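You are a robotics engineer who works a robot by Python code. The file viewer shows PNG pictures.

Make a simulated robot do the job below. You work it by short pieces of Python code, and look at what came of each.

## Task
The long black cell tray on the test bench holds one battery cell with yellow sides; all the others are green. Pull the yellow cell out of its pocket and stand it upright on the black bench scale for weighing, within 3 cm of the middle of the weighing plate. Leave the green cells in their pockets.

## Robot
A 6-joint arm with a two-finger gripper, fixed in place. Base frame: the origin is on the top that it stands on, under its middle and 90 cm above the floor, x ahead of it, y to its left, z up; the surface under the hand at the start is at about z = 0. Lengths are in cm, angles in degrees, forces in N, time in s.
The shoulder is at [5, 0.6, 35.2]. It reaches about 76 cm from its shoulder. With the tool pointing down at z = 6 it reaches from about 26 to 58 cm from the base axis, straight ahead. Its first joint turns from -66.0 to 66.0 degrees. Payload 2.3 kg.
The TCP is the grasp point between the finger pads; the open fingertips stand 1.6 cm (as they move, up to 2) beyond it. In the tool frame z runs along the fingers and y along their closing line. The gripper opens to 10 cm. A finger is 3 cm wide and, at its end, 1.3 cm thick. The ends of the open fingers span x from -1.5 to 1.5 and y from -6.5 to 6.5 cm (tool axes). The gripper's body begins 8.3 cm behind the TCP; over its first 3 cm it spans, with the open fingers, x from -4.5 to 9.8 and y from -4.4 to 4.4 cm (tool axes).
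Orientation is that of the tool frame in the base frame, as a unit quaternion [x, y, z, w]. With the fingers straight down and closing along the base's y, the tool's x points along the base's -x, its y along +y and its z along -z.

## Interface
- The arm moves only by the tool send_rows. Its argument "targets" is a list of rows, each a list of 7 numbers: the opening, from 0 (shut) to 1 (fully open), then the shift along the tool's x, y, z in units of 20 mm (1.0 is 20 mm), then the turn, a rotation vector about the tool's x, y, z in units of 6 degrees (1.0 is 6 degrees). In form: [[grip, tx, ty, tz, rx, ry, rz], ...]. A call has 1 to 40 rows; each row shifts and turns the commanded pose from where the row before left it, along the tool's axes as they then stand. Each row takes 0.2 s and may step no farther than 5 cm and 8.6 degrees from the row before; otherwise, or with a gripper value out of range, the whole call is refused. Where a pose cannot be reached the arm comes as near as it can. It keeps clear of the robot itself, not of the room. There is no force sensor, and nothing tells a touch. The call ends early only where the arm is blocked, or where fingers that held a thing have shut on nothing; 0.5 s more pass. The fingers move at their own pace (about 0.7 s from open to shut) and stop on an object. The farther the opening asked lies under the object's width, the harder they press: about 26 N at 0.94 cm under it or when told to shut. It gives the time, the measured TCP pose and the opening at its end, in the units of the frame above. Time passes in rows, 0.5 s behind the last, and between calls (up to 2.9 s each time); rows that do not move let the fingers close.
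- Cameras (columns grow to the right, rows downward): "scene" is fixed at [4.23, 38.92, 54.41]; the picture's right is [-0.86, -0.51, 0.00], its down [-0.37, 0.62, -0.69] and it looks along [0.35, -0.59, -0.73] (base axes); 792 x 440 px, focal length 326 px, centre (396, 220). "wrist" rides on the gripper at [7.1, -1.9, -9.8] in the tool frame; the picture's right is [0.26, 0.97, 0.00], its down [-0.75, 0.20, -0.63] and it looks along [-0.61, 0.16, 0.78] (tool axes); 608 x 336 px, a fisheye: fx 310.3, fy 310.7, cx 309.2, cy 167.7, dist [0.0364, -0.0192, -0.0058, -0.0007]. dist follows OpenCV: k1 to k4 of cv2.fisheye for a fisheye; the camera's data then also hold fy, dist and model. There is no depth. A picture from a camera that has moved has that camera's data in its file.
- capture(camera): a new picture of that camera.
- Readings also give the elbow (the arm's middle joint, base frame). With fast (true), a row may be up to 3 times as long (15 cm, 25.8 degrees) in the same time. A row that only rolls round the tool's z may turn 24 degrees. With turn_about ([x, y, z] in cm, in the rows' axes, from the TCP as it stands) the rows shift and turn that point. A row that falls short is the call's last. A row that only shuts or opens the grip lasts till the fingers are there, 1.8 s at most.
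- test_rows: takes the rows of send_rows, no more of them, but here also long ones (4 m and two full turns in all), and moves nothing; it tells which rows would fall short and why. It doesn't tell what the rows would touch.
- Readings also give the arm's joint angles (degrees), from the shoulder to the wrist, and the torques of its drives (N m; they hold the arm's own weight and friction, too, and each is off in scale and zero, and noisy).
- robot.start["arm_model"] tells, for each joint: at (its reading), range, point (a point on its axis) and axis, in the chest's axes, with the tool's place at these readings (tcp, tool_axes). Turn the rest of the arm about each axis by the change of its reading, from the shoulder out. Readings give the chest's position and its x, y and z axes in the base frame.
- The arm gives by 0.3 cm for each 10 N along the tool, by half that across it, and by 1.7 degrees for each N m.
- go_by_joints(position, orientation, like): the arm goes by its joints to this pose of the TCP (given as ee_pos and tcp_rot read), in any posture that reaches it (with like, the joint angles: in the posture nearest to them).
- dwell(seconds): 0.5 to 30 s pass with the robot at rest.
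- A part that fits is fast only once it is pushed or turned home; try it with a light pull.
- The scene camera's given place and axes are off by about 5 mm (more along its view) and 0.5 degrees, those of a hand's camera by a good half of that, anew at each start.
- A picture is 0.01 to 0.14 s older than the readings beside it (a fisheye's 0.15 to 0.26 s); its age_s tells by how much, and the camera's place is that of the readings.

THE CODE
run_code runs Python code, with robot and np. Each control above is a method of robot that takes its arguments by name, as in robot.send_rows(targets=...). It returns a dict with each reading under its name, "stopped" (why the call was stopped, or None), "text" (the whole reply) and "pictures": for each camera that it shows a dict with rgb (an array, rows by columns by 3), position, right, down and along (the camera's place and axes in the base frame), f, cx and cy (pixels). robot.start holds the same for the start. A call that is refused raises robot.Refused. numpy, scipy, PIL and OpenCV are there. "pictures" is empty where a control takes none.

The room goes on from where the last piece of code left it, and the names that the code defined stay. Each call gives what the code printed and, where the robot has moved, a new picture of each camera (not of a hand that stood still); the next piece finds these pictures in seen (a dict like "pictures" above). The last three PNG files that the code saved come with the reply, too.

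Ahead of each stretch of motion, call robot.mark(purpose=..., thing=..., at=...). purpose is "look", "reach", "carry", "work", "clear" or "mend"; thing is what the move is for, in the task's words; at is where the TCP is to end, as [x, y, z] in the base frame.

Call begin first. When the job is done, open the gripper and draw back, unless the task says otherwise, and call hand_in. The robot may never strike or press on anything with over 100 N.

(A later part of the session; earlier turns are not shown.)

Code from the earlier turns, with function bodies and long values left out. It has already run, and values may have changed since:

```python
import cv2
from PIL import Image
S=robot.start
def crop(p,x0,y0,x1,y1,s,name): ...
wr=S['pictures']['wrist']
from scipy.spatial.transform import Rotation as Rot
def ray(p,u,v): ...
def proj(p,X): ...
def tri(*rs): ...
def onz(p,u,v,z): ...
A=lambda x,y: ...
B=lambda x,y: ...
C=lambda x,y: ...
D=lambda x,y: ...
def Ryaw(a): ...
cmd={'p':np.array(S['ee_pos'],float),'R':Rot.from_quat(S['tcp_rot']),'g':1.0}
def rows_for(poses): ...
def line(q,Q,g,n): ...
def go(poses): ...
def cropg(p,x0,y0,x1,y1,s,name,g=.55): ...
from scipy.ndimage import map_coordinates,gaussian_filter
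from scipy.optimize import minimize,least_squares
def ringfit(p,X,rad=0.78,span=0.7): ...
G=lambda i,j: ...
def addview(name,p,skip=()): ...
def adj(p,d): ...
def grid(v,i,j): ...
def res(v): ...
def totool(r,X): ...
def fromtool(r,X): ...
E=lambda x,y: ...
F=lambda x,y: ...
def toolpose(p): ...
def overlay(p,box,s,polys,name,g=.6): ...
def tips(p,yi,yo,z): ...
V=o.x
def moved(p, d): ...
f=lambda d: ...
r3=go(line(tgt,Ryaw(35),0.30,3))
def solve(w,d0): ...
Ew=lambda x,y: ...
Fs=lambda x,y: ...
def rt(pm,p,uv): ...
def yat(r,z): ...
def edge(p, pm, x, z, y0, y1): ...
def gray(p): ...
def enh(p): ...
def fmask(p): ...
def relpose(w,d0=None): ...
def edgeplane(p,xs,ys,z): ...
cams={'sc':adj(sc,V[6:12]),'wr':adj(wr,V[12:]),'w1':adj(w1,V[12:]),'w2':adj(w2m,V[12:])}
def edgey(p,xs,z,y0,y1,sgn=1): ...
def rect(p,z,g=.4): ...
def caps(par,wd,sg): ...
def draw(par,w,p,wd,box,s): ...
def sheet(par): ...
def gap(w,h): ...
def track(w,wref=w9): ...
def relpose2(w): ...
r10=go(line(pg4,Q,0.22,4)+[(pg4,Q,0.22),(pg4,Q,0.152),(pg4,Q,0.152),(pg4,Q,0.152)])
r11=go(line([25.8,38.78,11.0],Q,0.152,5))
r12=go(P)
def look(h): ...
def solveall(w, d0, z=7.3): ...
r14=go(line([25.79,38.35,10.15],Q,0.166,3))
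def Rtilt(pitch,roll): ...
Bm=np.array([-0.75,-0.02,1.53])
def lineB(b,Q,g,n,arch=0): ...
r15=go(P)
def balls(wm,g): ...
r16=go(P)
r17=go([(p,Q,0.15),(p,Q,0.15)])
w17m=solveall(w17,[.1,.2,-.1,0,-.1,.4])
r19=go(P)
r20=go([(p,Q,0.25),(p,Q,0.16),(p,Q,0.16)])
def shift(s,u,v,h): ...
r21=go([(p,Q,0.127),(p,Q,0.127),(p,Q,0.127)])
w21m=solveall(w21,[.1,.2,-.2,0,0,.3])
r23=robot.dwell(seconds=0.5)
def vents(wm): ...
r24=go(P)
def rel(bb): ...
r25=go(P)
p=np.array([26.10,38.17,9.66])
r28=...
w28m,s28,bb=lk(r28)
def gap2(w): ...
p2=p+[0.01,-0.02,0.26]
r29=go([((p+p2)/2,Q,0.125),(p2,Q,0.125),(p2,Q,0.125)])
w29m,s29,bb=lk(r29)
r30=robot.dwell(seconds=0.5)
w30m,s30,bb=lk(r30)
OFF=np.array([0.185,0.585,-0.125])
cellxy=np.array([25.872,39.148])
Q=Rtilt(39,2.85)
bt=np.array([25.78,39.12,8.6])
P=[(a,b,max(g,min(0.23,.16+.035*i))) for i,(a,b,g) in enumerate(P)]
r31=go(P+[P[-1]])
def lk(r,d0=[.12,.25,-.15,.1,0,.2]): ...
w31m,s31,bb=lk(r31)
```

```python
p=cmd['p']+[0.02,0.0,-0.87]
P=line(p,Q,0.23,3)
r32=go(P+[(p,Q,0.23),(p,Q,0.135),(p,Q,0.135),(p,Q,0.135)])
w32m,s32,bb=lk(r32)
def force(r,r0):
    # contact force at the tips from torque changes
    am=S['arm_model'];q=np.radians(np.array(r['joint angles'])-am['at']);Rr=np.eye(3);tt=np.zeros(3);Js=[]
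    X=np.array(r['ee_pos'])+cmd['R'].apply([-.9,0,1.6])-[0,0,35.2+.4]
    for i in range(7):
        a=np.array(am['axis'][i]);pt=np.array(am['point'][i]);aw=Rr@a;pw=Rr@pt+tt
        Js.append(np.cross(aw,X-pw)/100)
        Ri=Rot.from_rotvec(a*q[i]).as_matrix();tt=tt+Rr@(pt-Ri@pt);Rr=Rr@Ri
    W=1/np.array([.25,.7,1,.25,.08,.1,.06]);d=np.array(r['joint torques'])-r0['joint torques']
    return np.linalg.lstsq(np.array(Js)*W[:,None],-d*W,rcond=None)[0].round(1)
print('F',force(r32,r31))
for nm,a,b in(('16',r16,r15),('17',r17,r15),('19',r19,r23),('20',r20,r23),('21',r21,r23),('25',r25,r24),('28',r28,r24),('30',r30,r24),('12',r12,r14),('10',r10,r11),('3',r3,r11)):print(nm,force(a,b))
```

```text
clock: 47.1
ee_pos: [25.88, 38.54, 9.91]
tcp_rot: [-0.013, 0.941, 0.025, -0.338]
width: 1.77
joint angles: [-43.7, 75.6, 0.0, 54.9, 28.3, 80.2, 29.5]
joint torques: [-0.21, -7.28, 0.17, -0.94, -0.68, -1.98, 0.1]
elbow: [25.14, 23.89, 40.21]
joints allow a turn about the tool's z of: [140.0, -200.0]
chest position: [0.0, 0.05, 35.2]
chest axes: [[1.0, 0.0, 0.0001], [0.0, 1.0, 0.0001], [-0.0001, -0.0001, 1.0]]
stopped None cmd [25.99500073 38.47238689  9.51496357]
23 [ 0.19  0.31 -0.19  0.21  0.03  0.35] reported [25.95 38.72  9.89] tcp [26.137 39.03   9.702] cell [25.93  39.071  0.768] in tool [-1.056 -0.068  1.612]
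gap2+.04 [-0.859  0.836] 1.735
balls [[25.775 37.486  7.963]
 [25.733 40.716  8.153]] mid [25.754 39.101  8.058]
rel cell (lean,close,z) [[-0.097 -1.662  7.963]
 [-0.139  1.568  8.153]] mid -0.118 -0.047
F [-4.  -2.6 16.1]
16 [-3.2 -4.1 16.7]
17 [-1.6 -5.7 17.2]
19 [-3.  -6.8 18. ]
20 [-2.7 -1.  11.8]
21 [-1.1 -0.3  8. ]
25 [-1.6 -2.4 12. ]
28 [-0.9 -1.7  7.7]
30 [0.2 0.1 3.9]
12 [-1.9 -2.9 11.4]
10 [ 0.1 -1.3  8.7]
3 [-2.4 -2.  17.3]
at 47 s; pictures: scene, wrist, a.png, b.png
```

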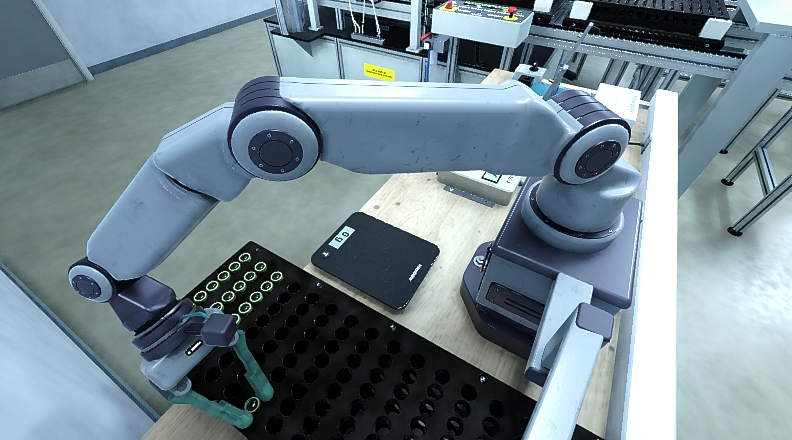

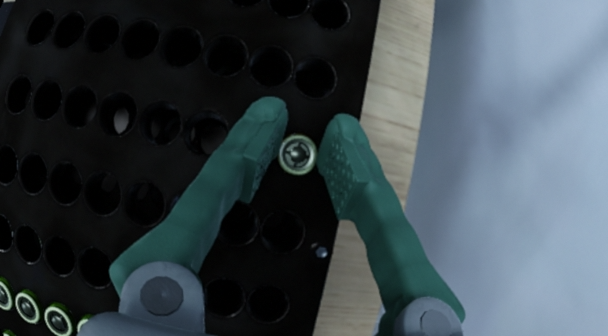

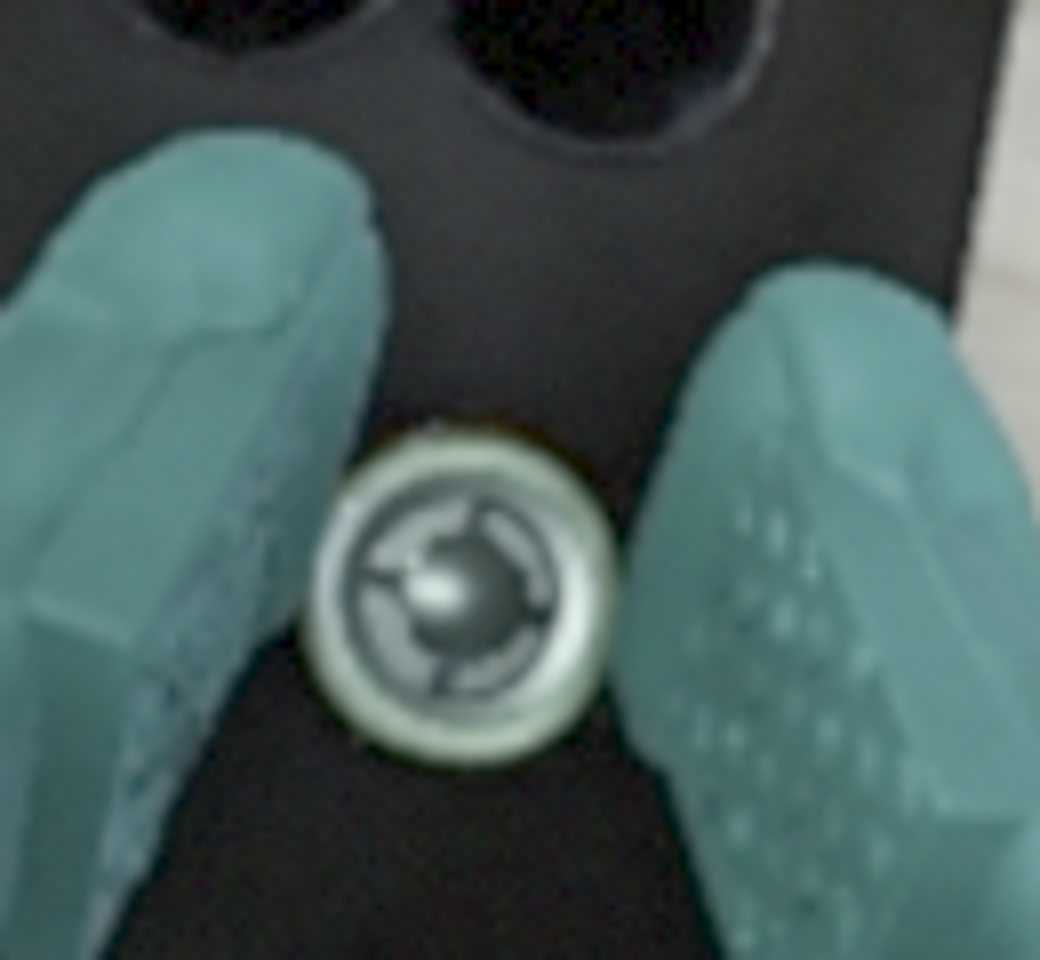

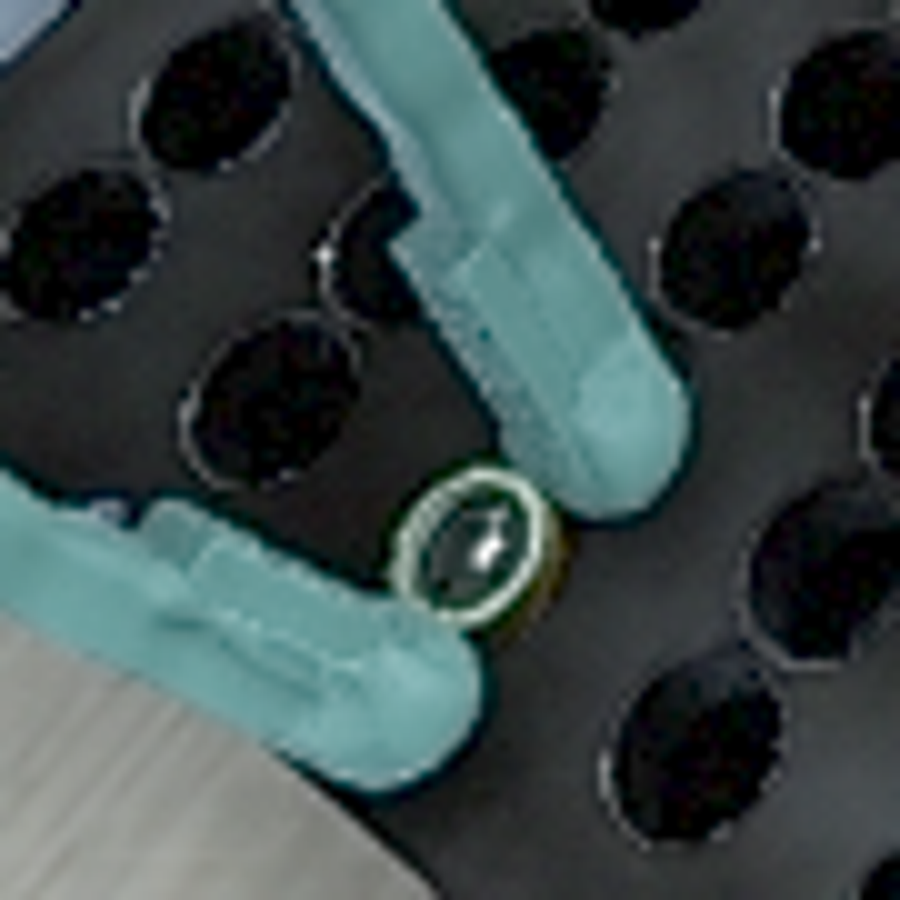

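```python
robot.mark(purpose="work",thing="yellow cell",at=[26.0,38.5,18.5])
P=line(p+[0.03,0.0,0.9],Q,0.135,6)
r33=go(P+[P[-1]])
w33m,s33,bb=lk(r33);print('F',force(r33,r31))
```

```text
clock: 48.8
ee_pos: [25.95, 38.51, 10.38]
tcp_rot: [-0.011, 0.941, 0.022, -0.337]
width: 1.32
joint angles: [-43.8, 74.7, 0.0, 55.6, 28.0, 80.1, 29.9]
joint torques: [-1.68, -13.67, 0.15, -1.43, 0.34, 0.86, 0.06]
elbow: [24.63, 23.7, 40.4]
joints allow a turn about the tool's z of: [140.0, -200.0]
chest position: [0.0, 0.05, 35.2]
chest axes: [[1.0, 0.0, 0.0], [0.0, 1.0, 0.0], [0.0, 0.0, 1.0]]
stopped in row 7: the held thing left the tool; the commanded pose is now the measured one
stopped stopped in row 7: the held thing left the tool; the commanded pose is now the measured one cmd [26.02500073 38.47238689 10.41496357]
23 [ 0.06  0.42 -0.25  0.15  0.27  0.24] reported [26.17 38.53 10.34] tcp [26.224 38.95  10.098] cell [25.803 39.286  0.817] in tool [-1.148  0.22   2.066]
gap2+.04 [-0.664  0.661] 1.365
balls [[25.882 37.58   8.402]
 [25.85  40.441  8.55 ]] mid [25.866 39.01   8.476]
rel cell (lean,close,z) [[ 0.01  -1.568  8.402]
 [-0.022  1.293  8.55 ]] mid -0.006 -0.138
F [ 0.1 -0.  -0.1]
at 49 s; pictures: scene, wrist, a.png, b.png
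```

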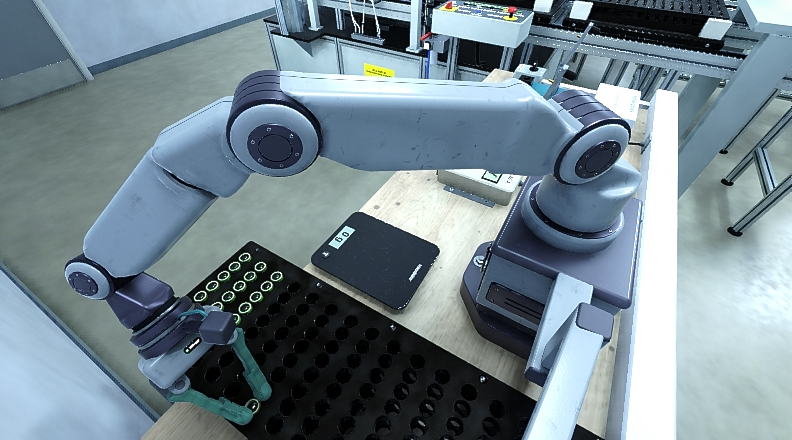

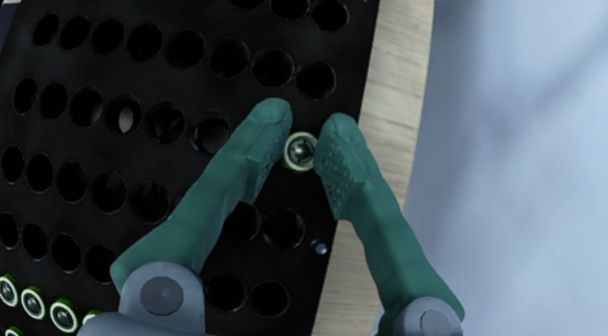

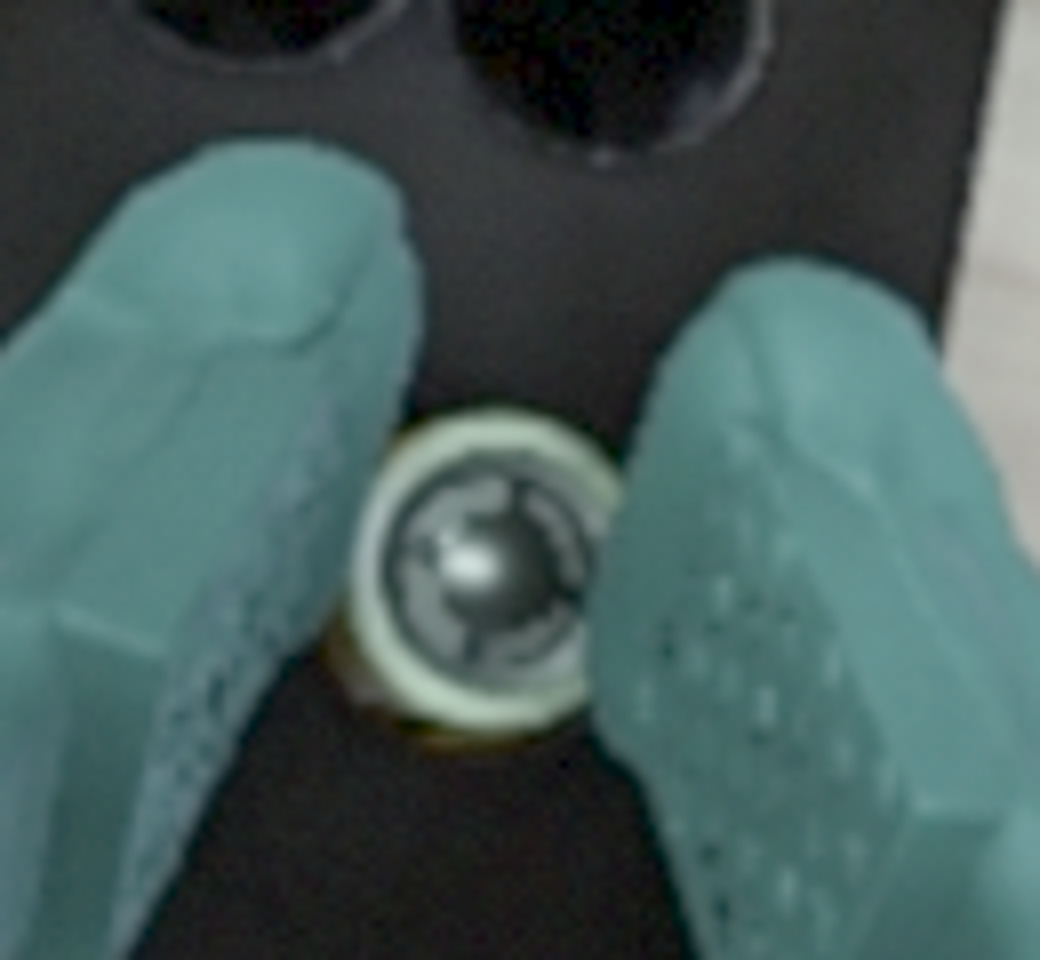

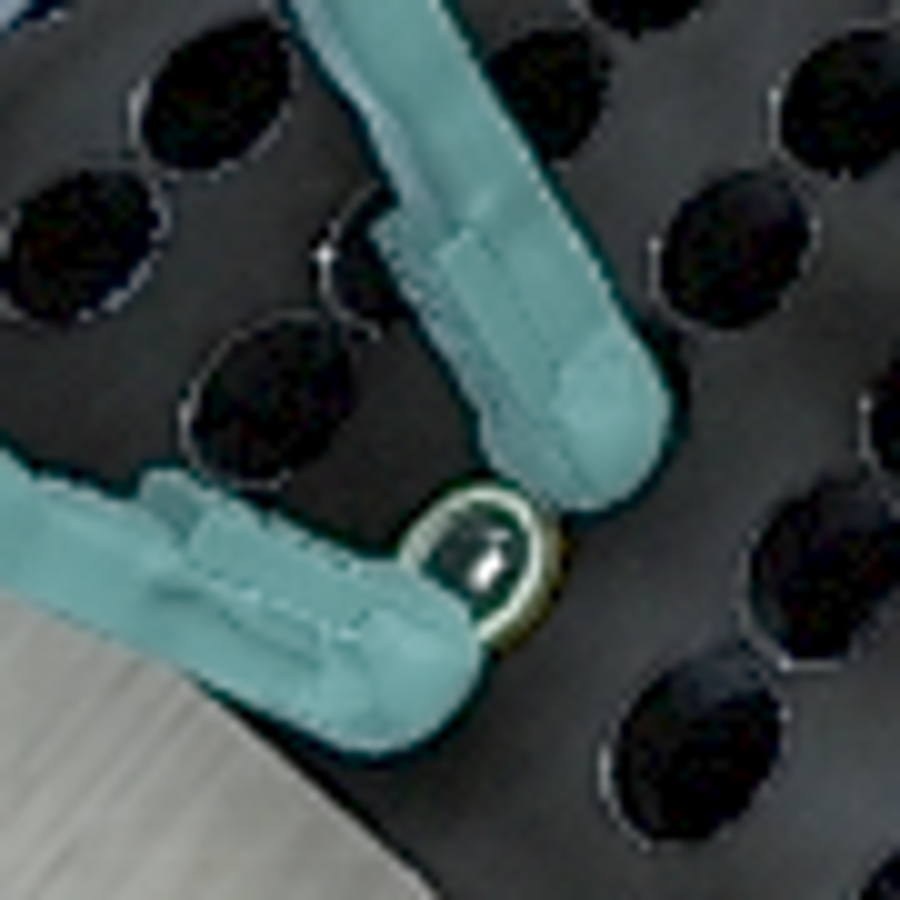

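```python
r34=robot.dwell(seconds=0.5);print(r34['text'])
w34m,s34,bb=lk(r34)
Image.fromarray(np.hstack([vents(w) for w in(w31m,w32m,w33m,w34m)])).resize((1600,400)).save('a.png')
# side of the tray, rectified on its -y face
xs=np.linspace(25,50,1250);zs=np.linspace(9,-1.5,525);Xg,Zg=np.meshgrid(xs,zs)
q=proj(cams['wr'],np.stack([Xg.ravel(),0*Xg.ravel()+20.65,Zg.ravel()],1)).astype('float32')
im=cv2.remap(((wr['rgb']/255.)**.4*255).astype('uint8'),q[:,0].reshape(Xg.shape),q[:,1].reshape(Xg.shape),cv2.INTER_CUBIC)
for z in range(0,9):cv2.putText(im,'- %d'%z,(0,int((9-z)*50)+5),0,.6,(255,0,0),1)
Image.fromarray(im).save('c.png')
```

```text
clock: 49.3
ee_pos: [25.94, 38.53, 10.38]
tcp_rot: [-0.011, 0.941, 0.022, -0.337]
width: 1.32
joint angles: [-43.8, 74.7, 0.0, 55.6, 28.0, 80.1, 29.9]
joint torques: [-1.54, -13.67, 0.16, -1.35, 0.34, 0.85, -0.01]
elbow: [24.8, 23.69, 40.92]
chest position: [0.0, 0.05, 35.2]
chest axes: [[1.0, 0.0, 0.0], [0.0, 1.0, 0.0], [0.0, 0.0, 1.0]]
23 [ 0.06  0.41 -0.25  0.13  0.24  0.23] reported [26.16 38.55 10.34] tcp [26.216 38.96  10.089] cell [25.8   39.281  0.816] in tool [-1.145  0.207  2.057]
gap2+.04 [-0.661  0.664] 1.365
balls [[25.874 37.588  8.393]
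 [25.843 40.45   8.54 ]] mid [25.858 39.019  8.467]
rel cell (lean,close,z) [[ 2.000e-03 -1.560e+00  8.393e+00]
 [-2.900e-02  1.302e+00  8.540e+00]] mid -0.014 -0.129
at 49 s; pictures: scene, wrist, b.png, a.png, c.png
```

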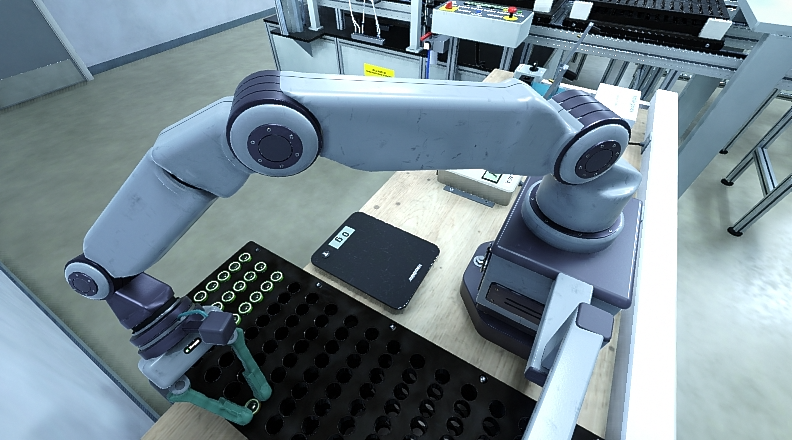

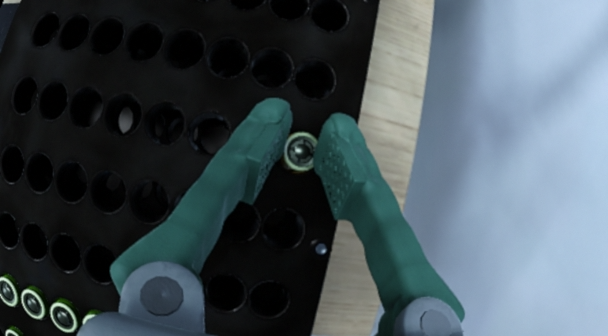

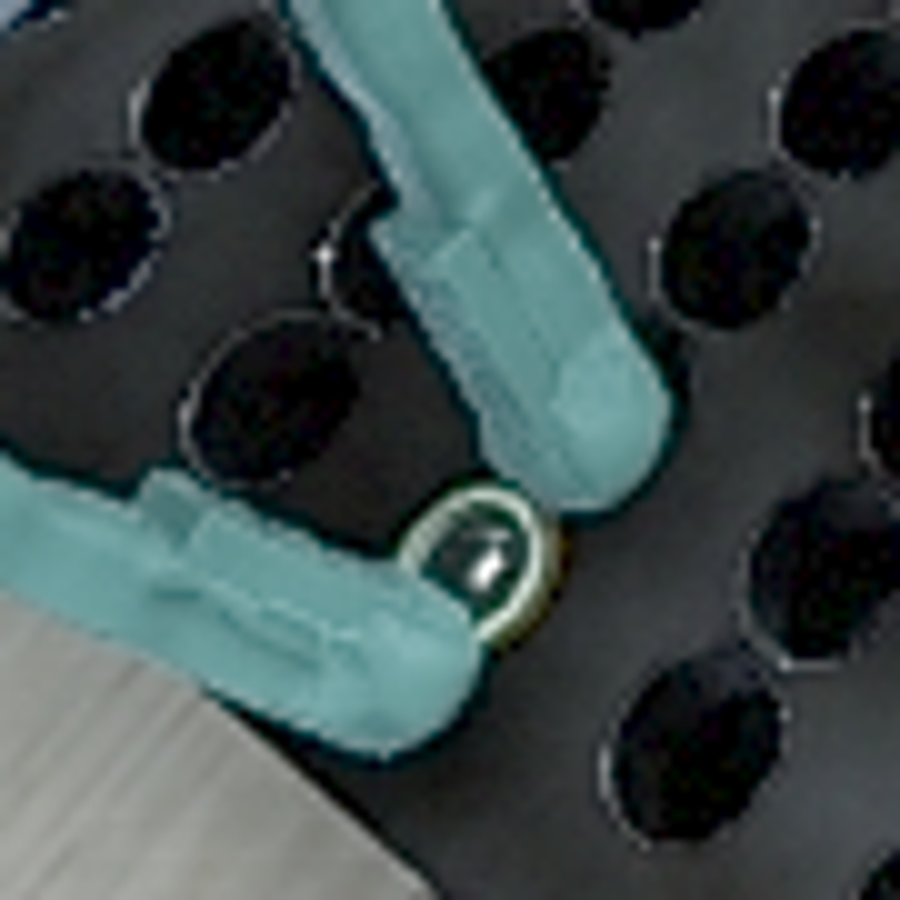

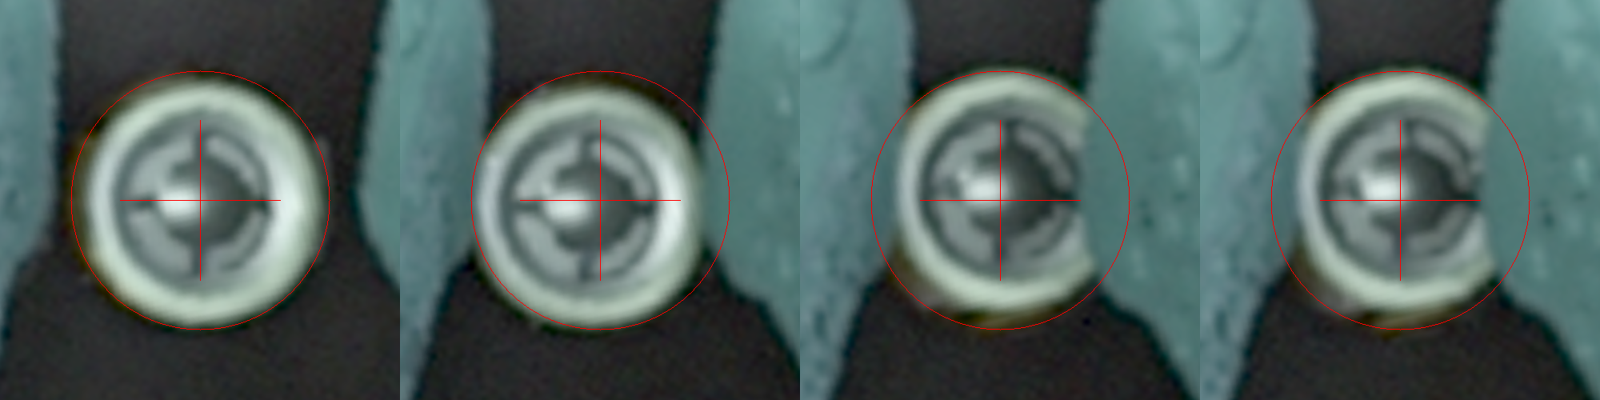

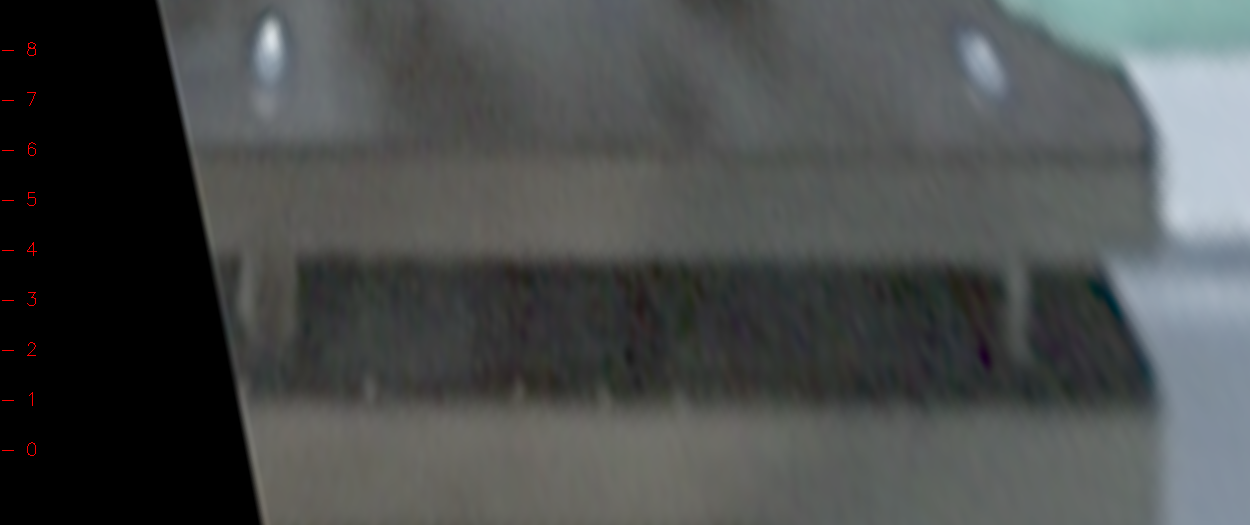

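```python
cmd['p']=np.array([26.0,38.5,10.38]);b0=cmd['p']+cmd['R'].apply(Bm)
Q=Rtilt(39,2.15)
b4=b0+[-0.06,0.06,-0.80]
P=[(cmd['p'].copy(),cmd['R'],0.24)]+[(a,b,0.24) for a,b,g in lineB(b4,Q,0.24,3)];P+=[P[-1]]
robot.mark(purpose="mend",thing="yellow cell",at=[float(x) for x in P[-1][0]])
r35=go(P)
w35m,s35,bb=lk(r35);print('F',force(r35,r34))
def cellpos(wm,z=7.78):
    # centre of the cell's top from its outer edge, ignoring the arcs by the fingers
    wa=adj(wm,V[12:]);g=gaussian_filter(wm['rgb'].astype(float)[...,0]*.5+wm['rgb'][...,2]*.5,.5)
    c=ringfit(wa,np.r_[cellxy,z],rad=.8,span=.3)[1][:2];t,Rt=toolpose(wm);a0=np.arctan2(Rt[1,1],Rt[0,1]);pp=[]
    for a in np.radians(np.r_[np.arange(42,139,4),np.arange(222,319,4)])+a0:
        rr=np.linspace(.7,1.2,100);X=np.stack([c[0]+rr*np.cos(a),c[1]+rr*np.sin(a),0*rr+z],1)
        v=map_coordinates(g,proj(wa,X).T[::-1],order=3);pp.append(X[np.argmin(np.gradient(gaussian_filter(v,3))),:2])
    pp=np.array(pp);o=least_squares(lambda v:np.hypot(*(pp-v[:2]).T)-v[2],[*c,.95],loss='soft_l1',f_scale=.01)
    return o.x.round(3),(Rt.T@(np.r_[o.x[:2],z]-t)).round(3)
for nm,w in(('17',w17m),('21',w21m),('28',w28m),('30',w30m),('31',w31m),('32',w32m),('34',w34m),('35',w35m)):print(nm,cellpos(w))
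```

```text
clock: 50.7
ee_pos: [25.94, 38.44, 9.99]
tcp_rot: [-0.012, 0.942, 0.021, -0.333]
width: 2.37
joint angles: [-43.9, 75.4, 0.0, 54.9, 27.8, 80.1, 30.1]
joint torques: [-1.98, -9.77, 0.16, -1.04, 0.19, -1.23, 0.06]
elbow: [24.79, 24.19, 40.14]
joints allow a turn about the tool's z of: [140.0, -200.0]
chest position: [0.0, 0.05, 35.2]
chest axes: [[1.0, 0.0, 0.0001], [0.0, 1.0, 0.0001], [-0.0001, -0.0001, 1.0]]
stopped None cmd [25.94       38.58028445  9.58064106]
23 [ 0.19  0.25 -0.21  0.05  0.22  0.29] reported [26.   38.75  9.94] tcp [26.192 38.997  9.731] cell [25.801 39.24   0.791] in tool [-0.934  0.155  1.76 ]
gap2+.04 [-1.19   1.143] 2.373
balls [[25.812 37.117  7.959]
 [25.765 40.986  8.142]] mid [25.789 39.052  8.051]
rel cell (lean,close,z) [[-0.06  -2.031  7.959]
 [-0.107  1.838  8.142]] mid -0.083 -0.096
F [-1.1 -4.2 12. ]
17 (array([25.853, 39.173,  0.926]), array([-0.712,  0.053,  1.851]))
21 (array([25.868, 39.175,  0.925]), array([-0.916, -0.029,  1.792]))
28 (array([25.863, 39.159,  0.929]), array([-1.209, -0.028,  1.549]))
30 (array([25.889, 39.16 ,  0.933]), array([-1.359, -0.024,  1.585]))
31 (array([25.909, 39.24 ,  0.93 ]), array([-1.411,  0.041,  2.11 ]))
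32 (array([25.938, 39.142,  0.924]), array([-1.07 ,  0.002,  1.613]))
34 (array([25.802, 39.28 ,  0.92 ]), array([-1.151,  0.206,  2.059]))
35 (array([25.803, 39.287,  0.921]), array([-0.941,  0.202,  1.765]))
at 51 s; pictures: scene, wrist, a.png, b.png
```

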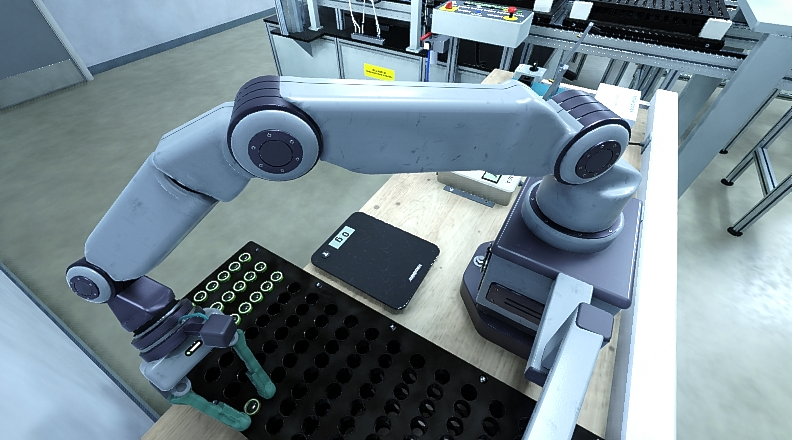

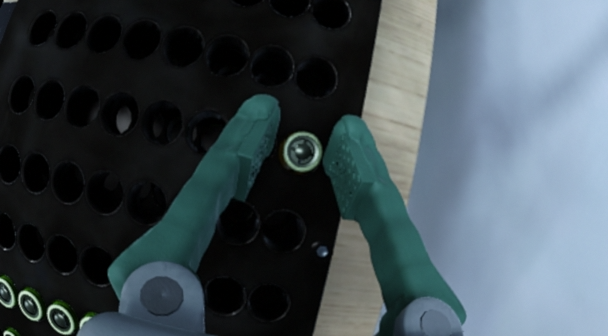

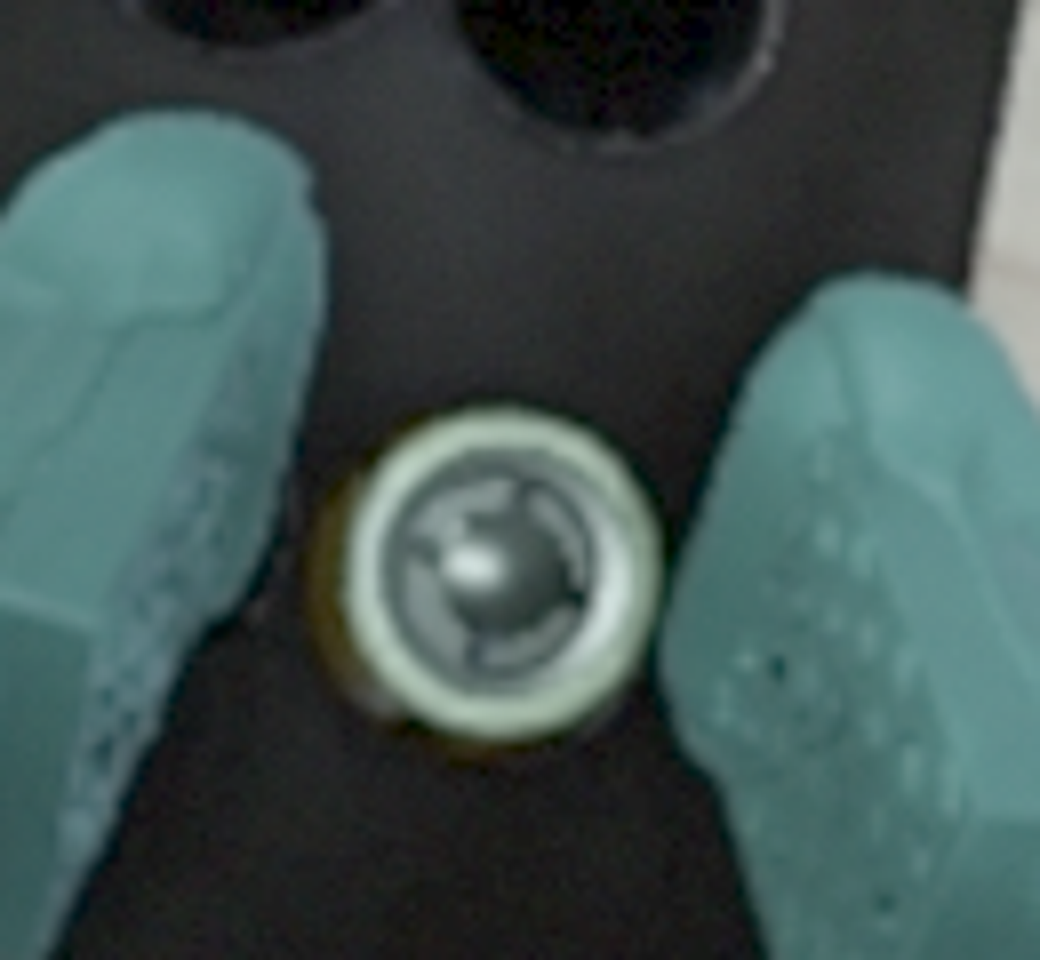

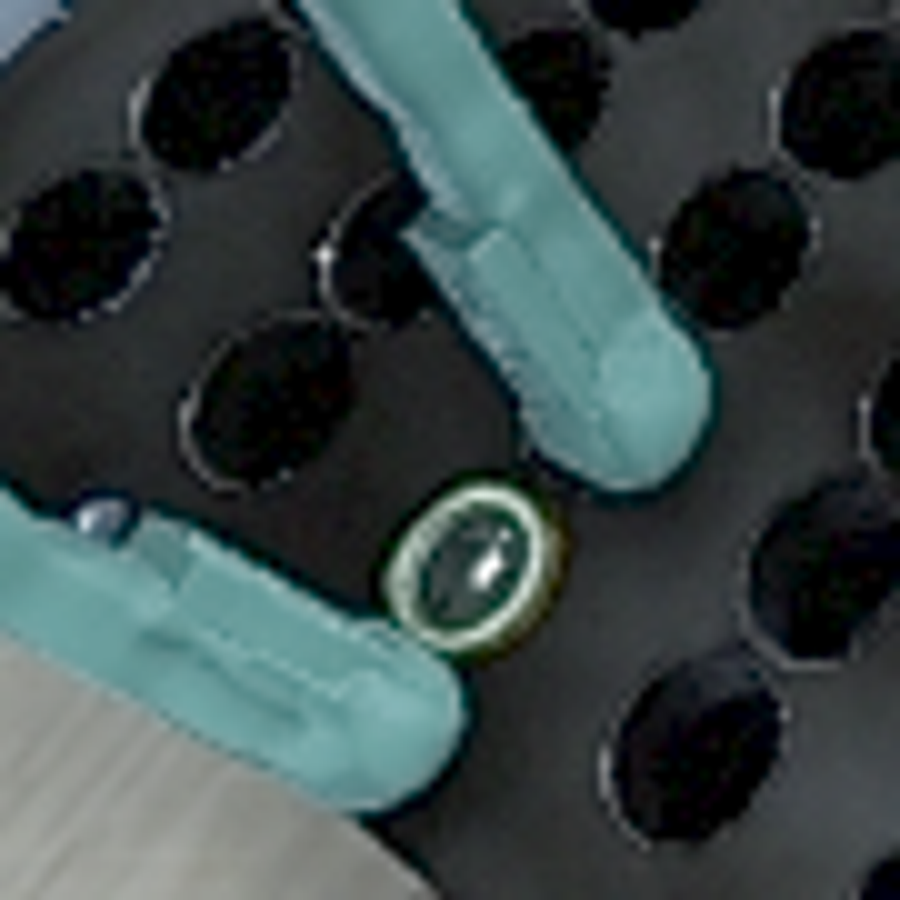

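```python
Q=Rtilt(39,1.62)
b5=b4+[-0.04,-0.04,-0.04];p=b5-Q.apply(Bm)
r36=go([(p,Q,0.2),(p,Q,0.128),(p,Q,0.128),(p,Q,0.128),(p,Q,0.128)])
def lk2(r):
    wm,s,b=lk(r);c=cellpos(wm);print('cell',c,'f1,f2 dist',(c[0][1]-b[0,1]).round(3),(b[1,1]-c[0][1]).round(3),'F',force(r,r34));return wm,s,b
w36m,s36,bb=lk2(r36)
```

```text
clock: 52.0
ee_pos: [25.89, 38.58, 9.93]
tcp_rot: [-0.009, 0.942, 0.015, -0.335]
width: 1.72
joint angles: [-44.2, 75.9, 0.0, 53.7, 27.3, 80.9, 31.2]
joint torques: [-0.85, -7.92, 0.09, -0.47, -0.53, -0.59, 0.12]
elbow: [24.71, 23.74, 39.92]
joints allow a turn about the tool's z of: [140.0, -200.0]
chest position: [0.0, 0.05, 35.2]
chest axes: [[1.0, 0.0, 0.0001], [0.0, 1.0, 0.0001], [-0.0001, -0.0001, 1.0]]
stopped None cmd [25.9        38.55564704  9.54096156]
23 [ 0.08  0.38 -0.13  0.3   0.31  0.31] reported [26.1  38.73  9.89] tcp [26.18  39.108  9.764] cell [25.829 39.093  0.762] in tool [-0.977 -0.086  1.753]
gap2+.04 [-0.823  0.797] 1.659
balls [[25.827 37.567  8.061]
 [25.788 40.724  8.182]] mid [25.808 39.146  8.122]
rel cell (lean,close,z) [[-0.045 -1.581  8.061]
 [-0.084  1.576  8.182]] mid -0.064 -0.002
cell (array([25.803, 39.16 ,  0.925]), array([-0.963, -0.019,  1.775])) f1,f2 dist 1.593 1.564 F [-1.1 -0.1 11.2]
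at 52 s; pictures: scene, wrist, a.png, b.png
```

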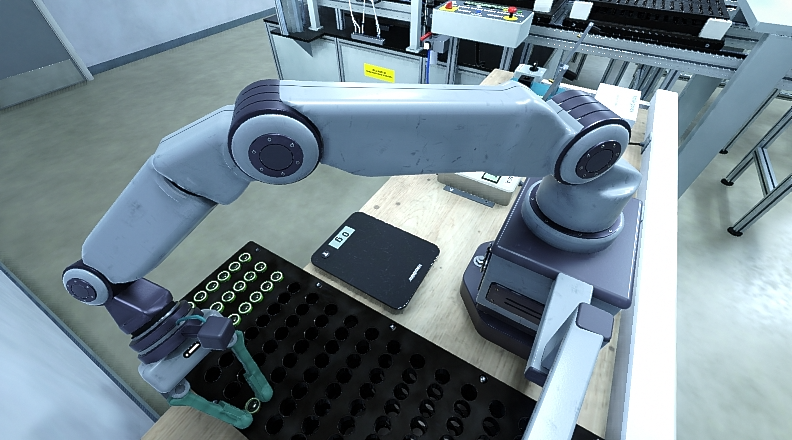

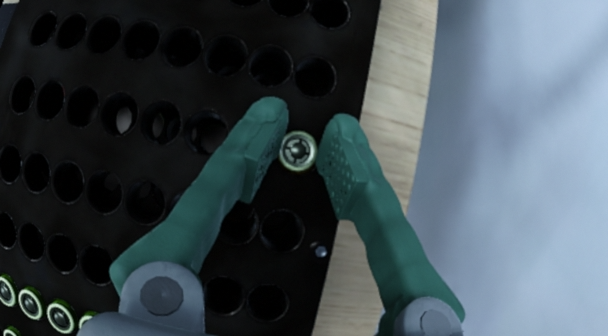

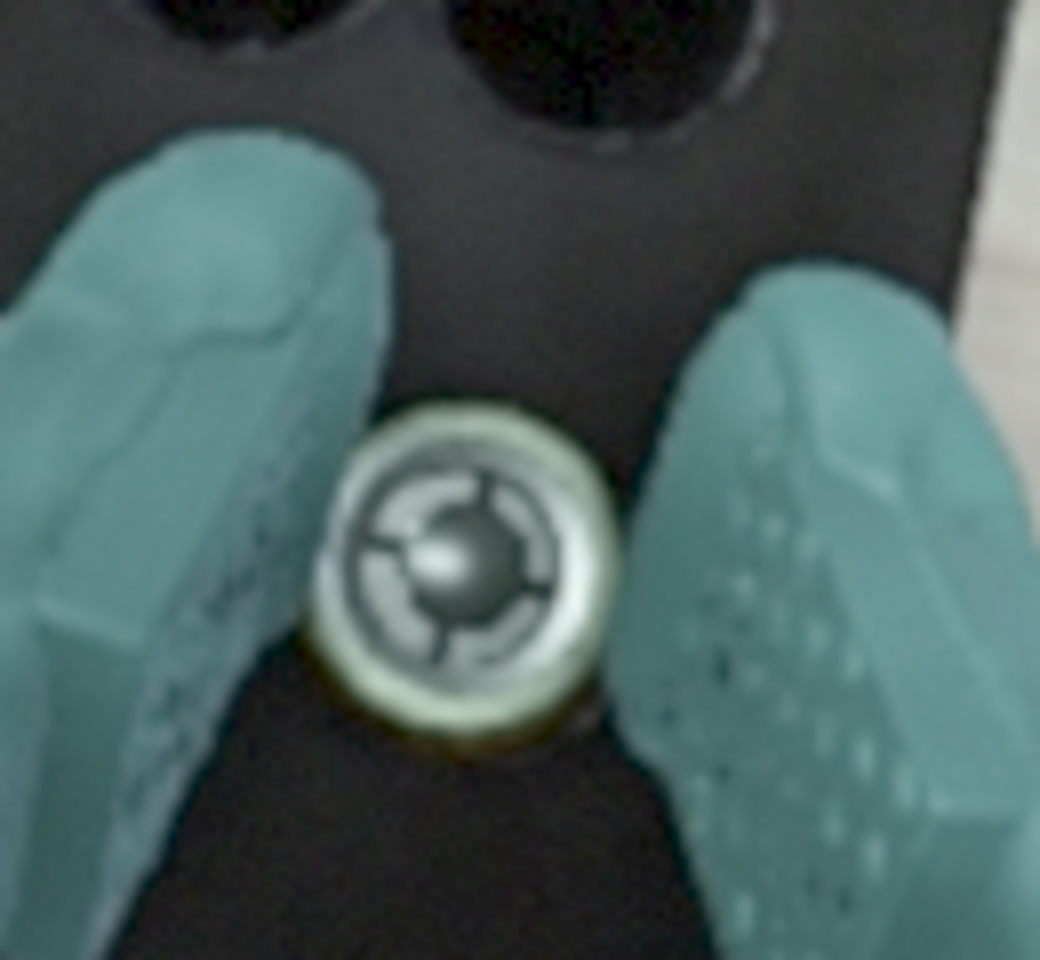

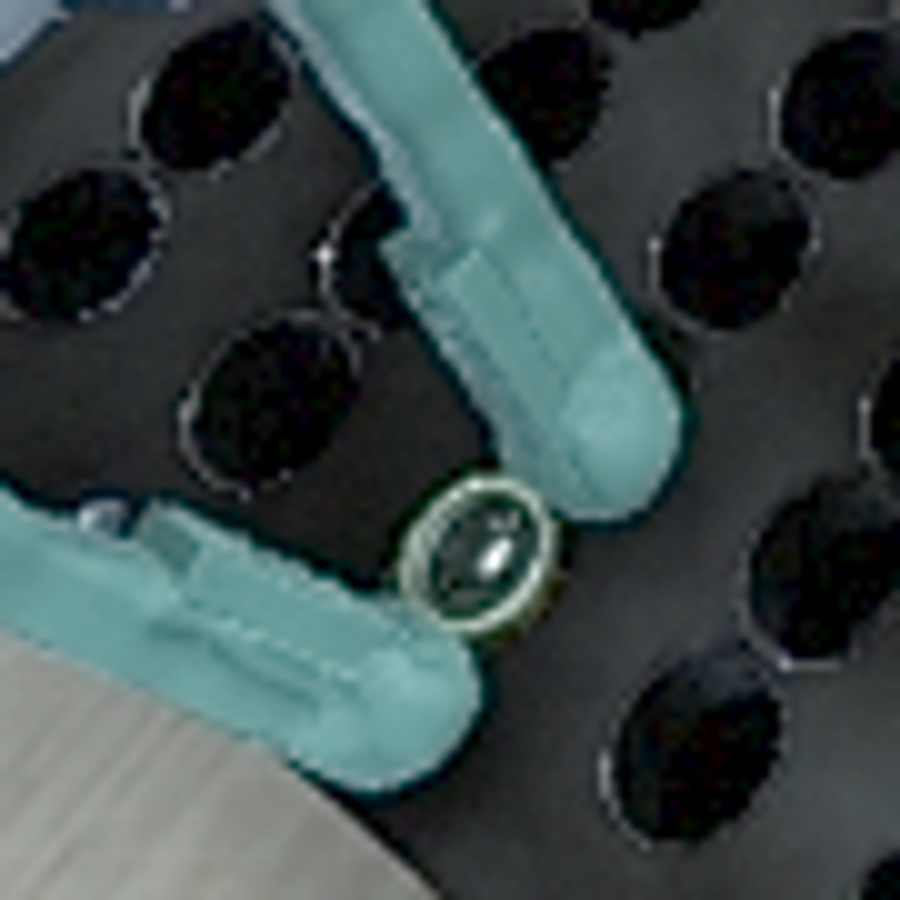

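```python
robot.mark(purpose="work",thing="yellow cell",at=[25.9,38.55,18.5])
P=line(p+[0.0,0.02,0.65],Q,0.128,6)
r37=go(P+[P[-1]])
w37m,s37,bb=lk2(r37)
```

```text
clock: 53.6
ee_pos: [25.84, 38.6, 10.23]
tcp_rot: [-0.008, 0.943, 0.013, -0.332]
width: 1.32
joint angles: [-44.2, 75.3, 0.0, 54.3, 27.2, 80.9, 31.3]
joint torques: [-0.62, -12.59, 0.16, -0.82, -0.12, 1.23, 0.05]
elbow: [24.79, 24.06, 40.07]
joints allow a turn about the tool's z of: [140.0, -200.0]
chest position: [0.0, 0.05, 35.2]
chest axes: [[1.0, 0.0, 0.0], [0.0, 1.0, 0.0], [0.0, 0.0, 1.0]]
stopped None cmd [25.9        38.57564704 10.19096156]
23 [ 0.13  0.35 -0.23  0.12  0.15  0.24] reported [26.05 38.75 10.12] tcp [26.172 39.102  9.888] cell [25.822 39.088  0.764] in tool [-1.05  -0.08   1.853]
gap2+.04 [-0.804  0.784] 1.628
balls [[25.839 37.723  8.22 ]
 [25.808 40.541  8.314]] mid [25.823 39.132  8.267]
rel cell (lean,close,z) [[-0.033 -1.425  8.22 ]
 [-0.064  1.393  8.314]] mid -0.049 -0.016
cell (array([25.794, 39.149,  0.93 ]), array([-1.034, -0.019,  1.876])) f1,f2 dist 1.426 1.392 F [-0.1  2.7 -0.4]
at 54 s; pictures: scene, wrist, a.png, b.png
```

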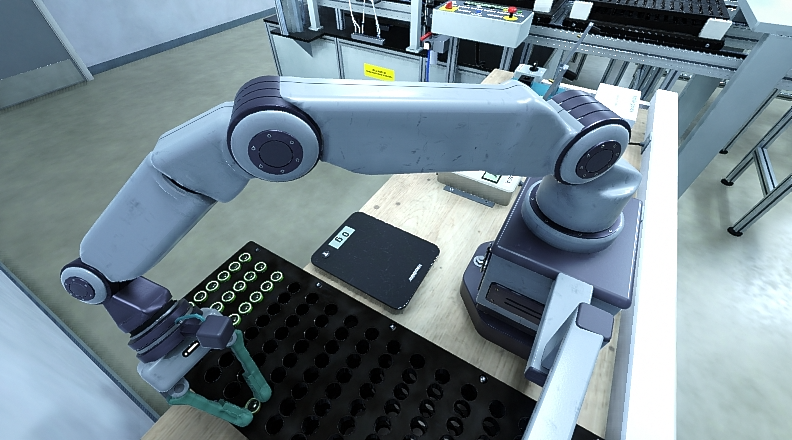

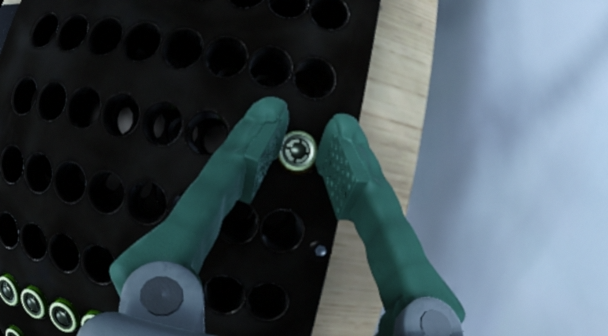

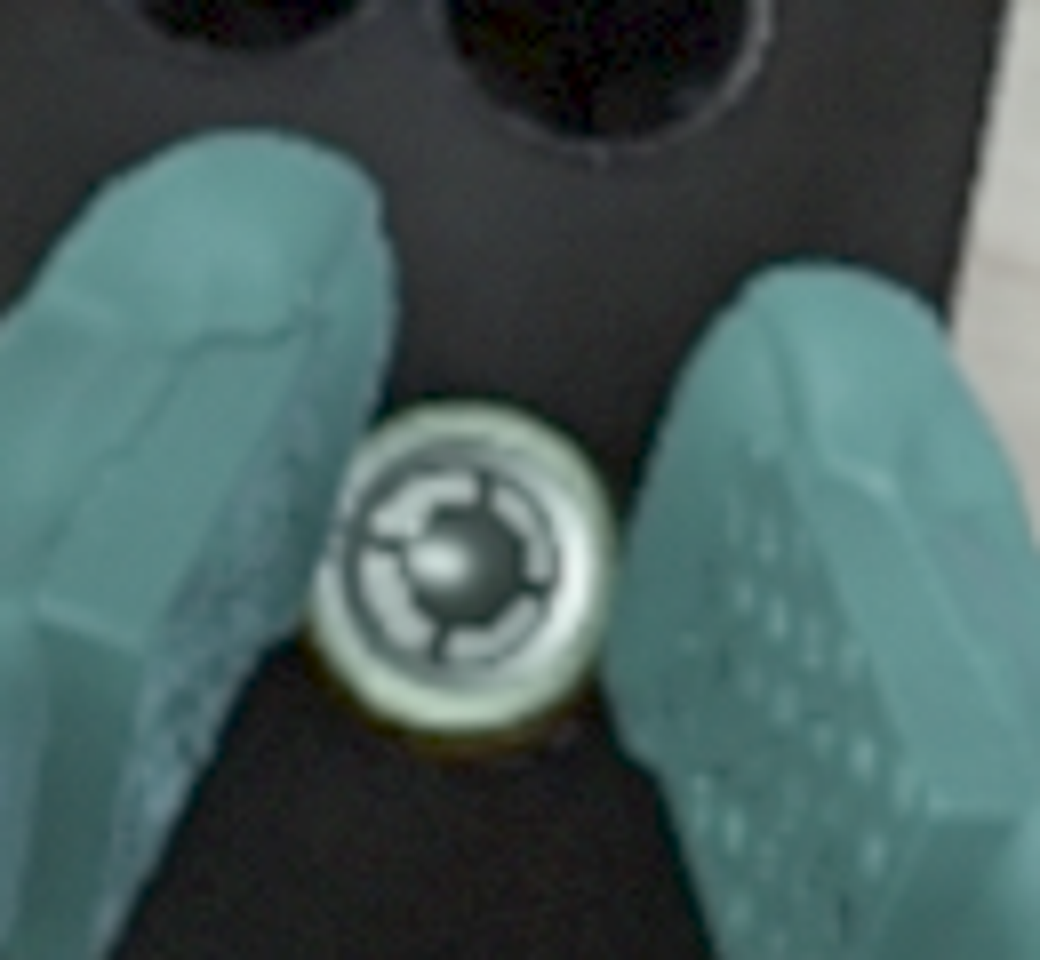

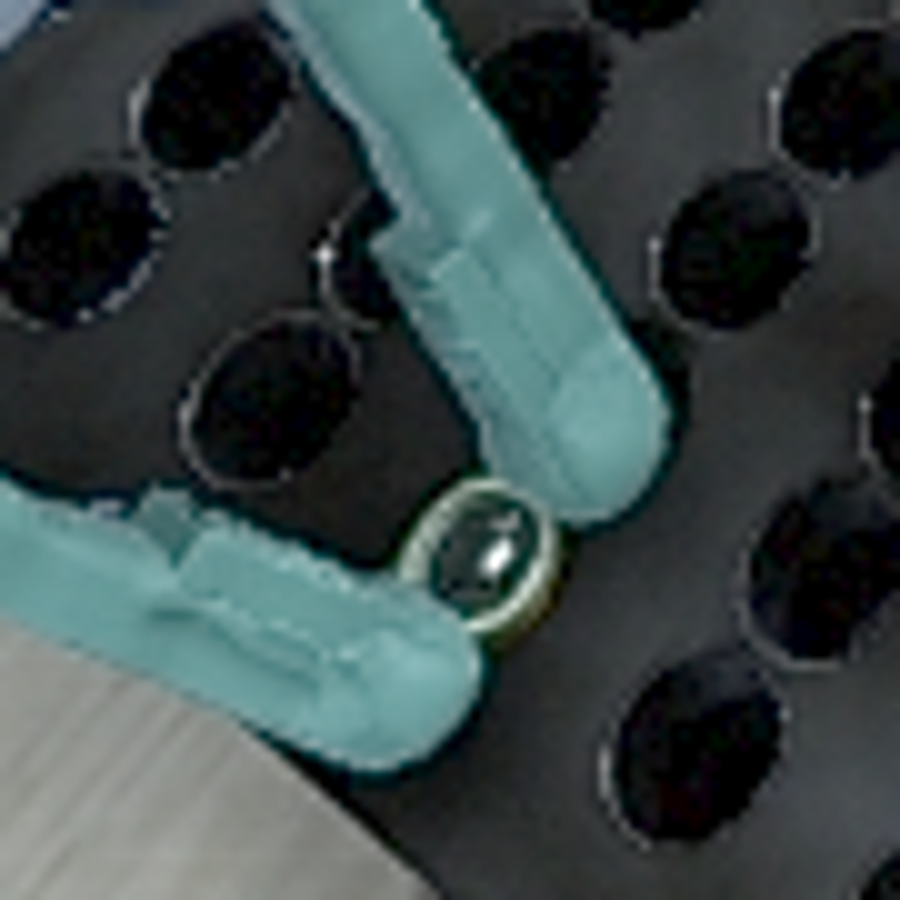

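```python
r38=robot.dwell(seconds=0.5);print(r38['text'])
w38m,s38,bb=lk2(r38)
```

```text
clock: 54.1
ee_pos: [25.84, 38.56, 10.24]
tcp_rot: [-0.009, 0.943, 0.014, -0.333]
width: 1.27
joint angles: [-44.2, 75.3, 0.0, 54.3, 27.2, 80.9, 31.3]
joint torques: [-1.59, -12.96, 0.21, -0.66, -0.01, 1.12, 0.1]
elbow: [24.79, 24.06, 40.07]
chest position: [0.0, 0.05, 35.2]
chest axes: [[1.0, 0.0, 0.0], [0.0, 1.0, 0.0], [0.0, 0.0, 1.0]]
24 [ 0.15  0.34 -0.12  0.13  0.26  0.23] reported [26.04 38.71 10.14] tcp [26.199 39.055 10.016] cell [25.806 39.067  0.771] in tool [-1.103 -0.056  1.977]
gap2+.04 [-0.651  0.64 ] 1.331
balls [[25.861 37.669  8.349]
 [25.83  40.499  8.441]] mid [25.845 39.084  8.395]
rel cell (lean,close,z) [[-0.011 -1.479  8.349]
 [-0.042  1.351  8.441]] mid -0.027 -0.064
cell (array([25.809, 39.16 ,  0.927]), array([-1.112,  0.036,  1.981])) f1,f2 dist 1.491 1.339 F [1.  1.8 1. ]
at 54 s; pictures: scene, wrist, a.png, b.png
```

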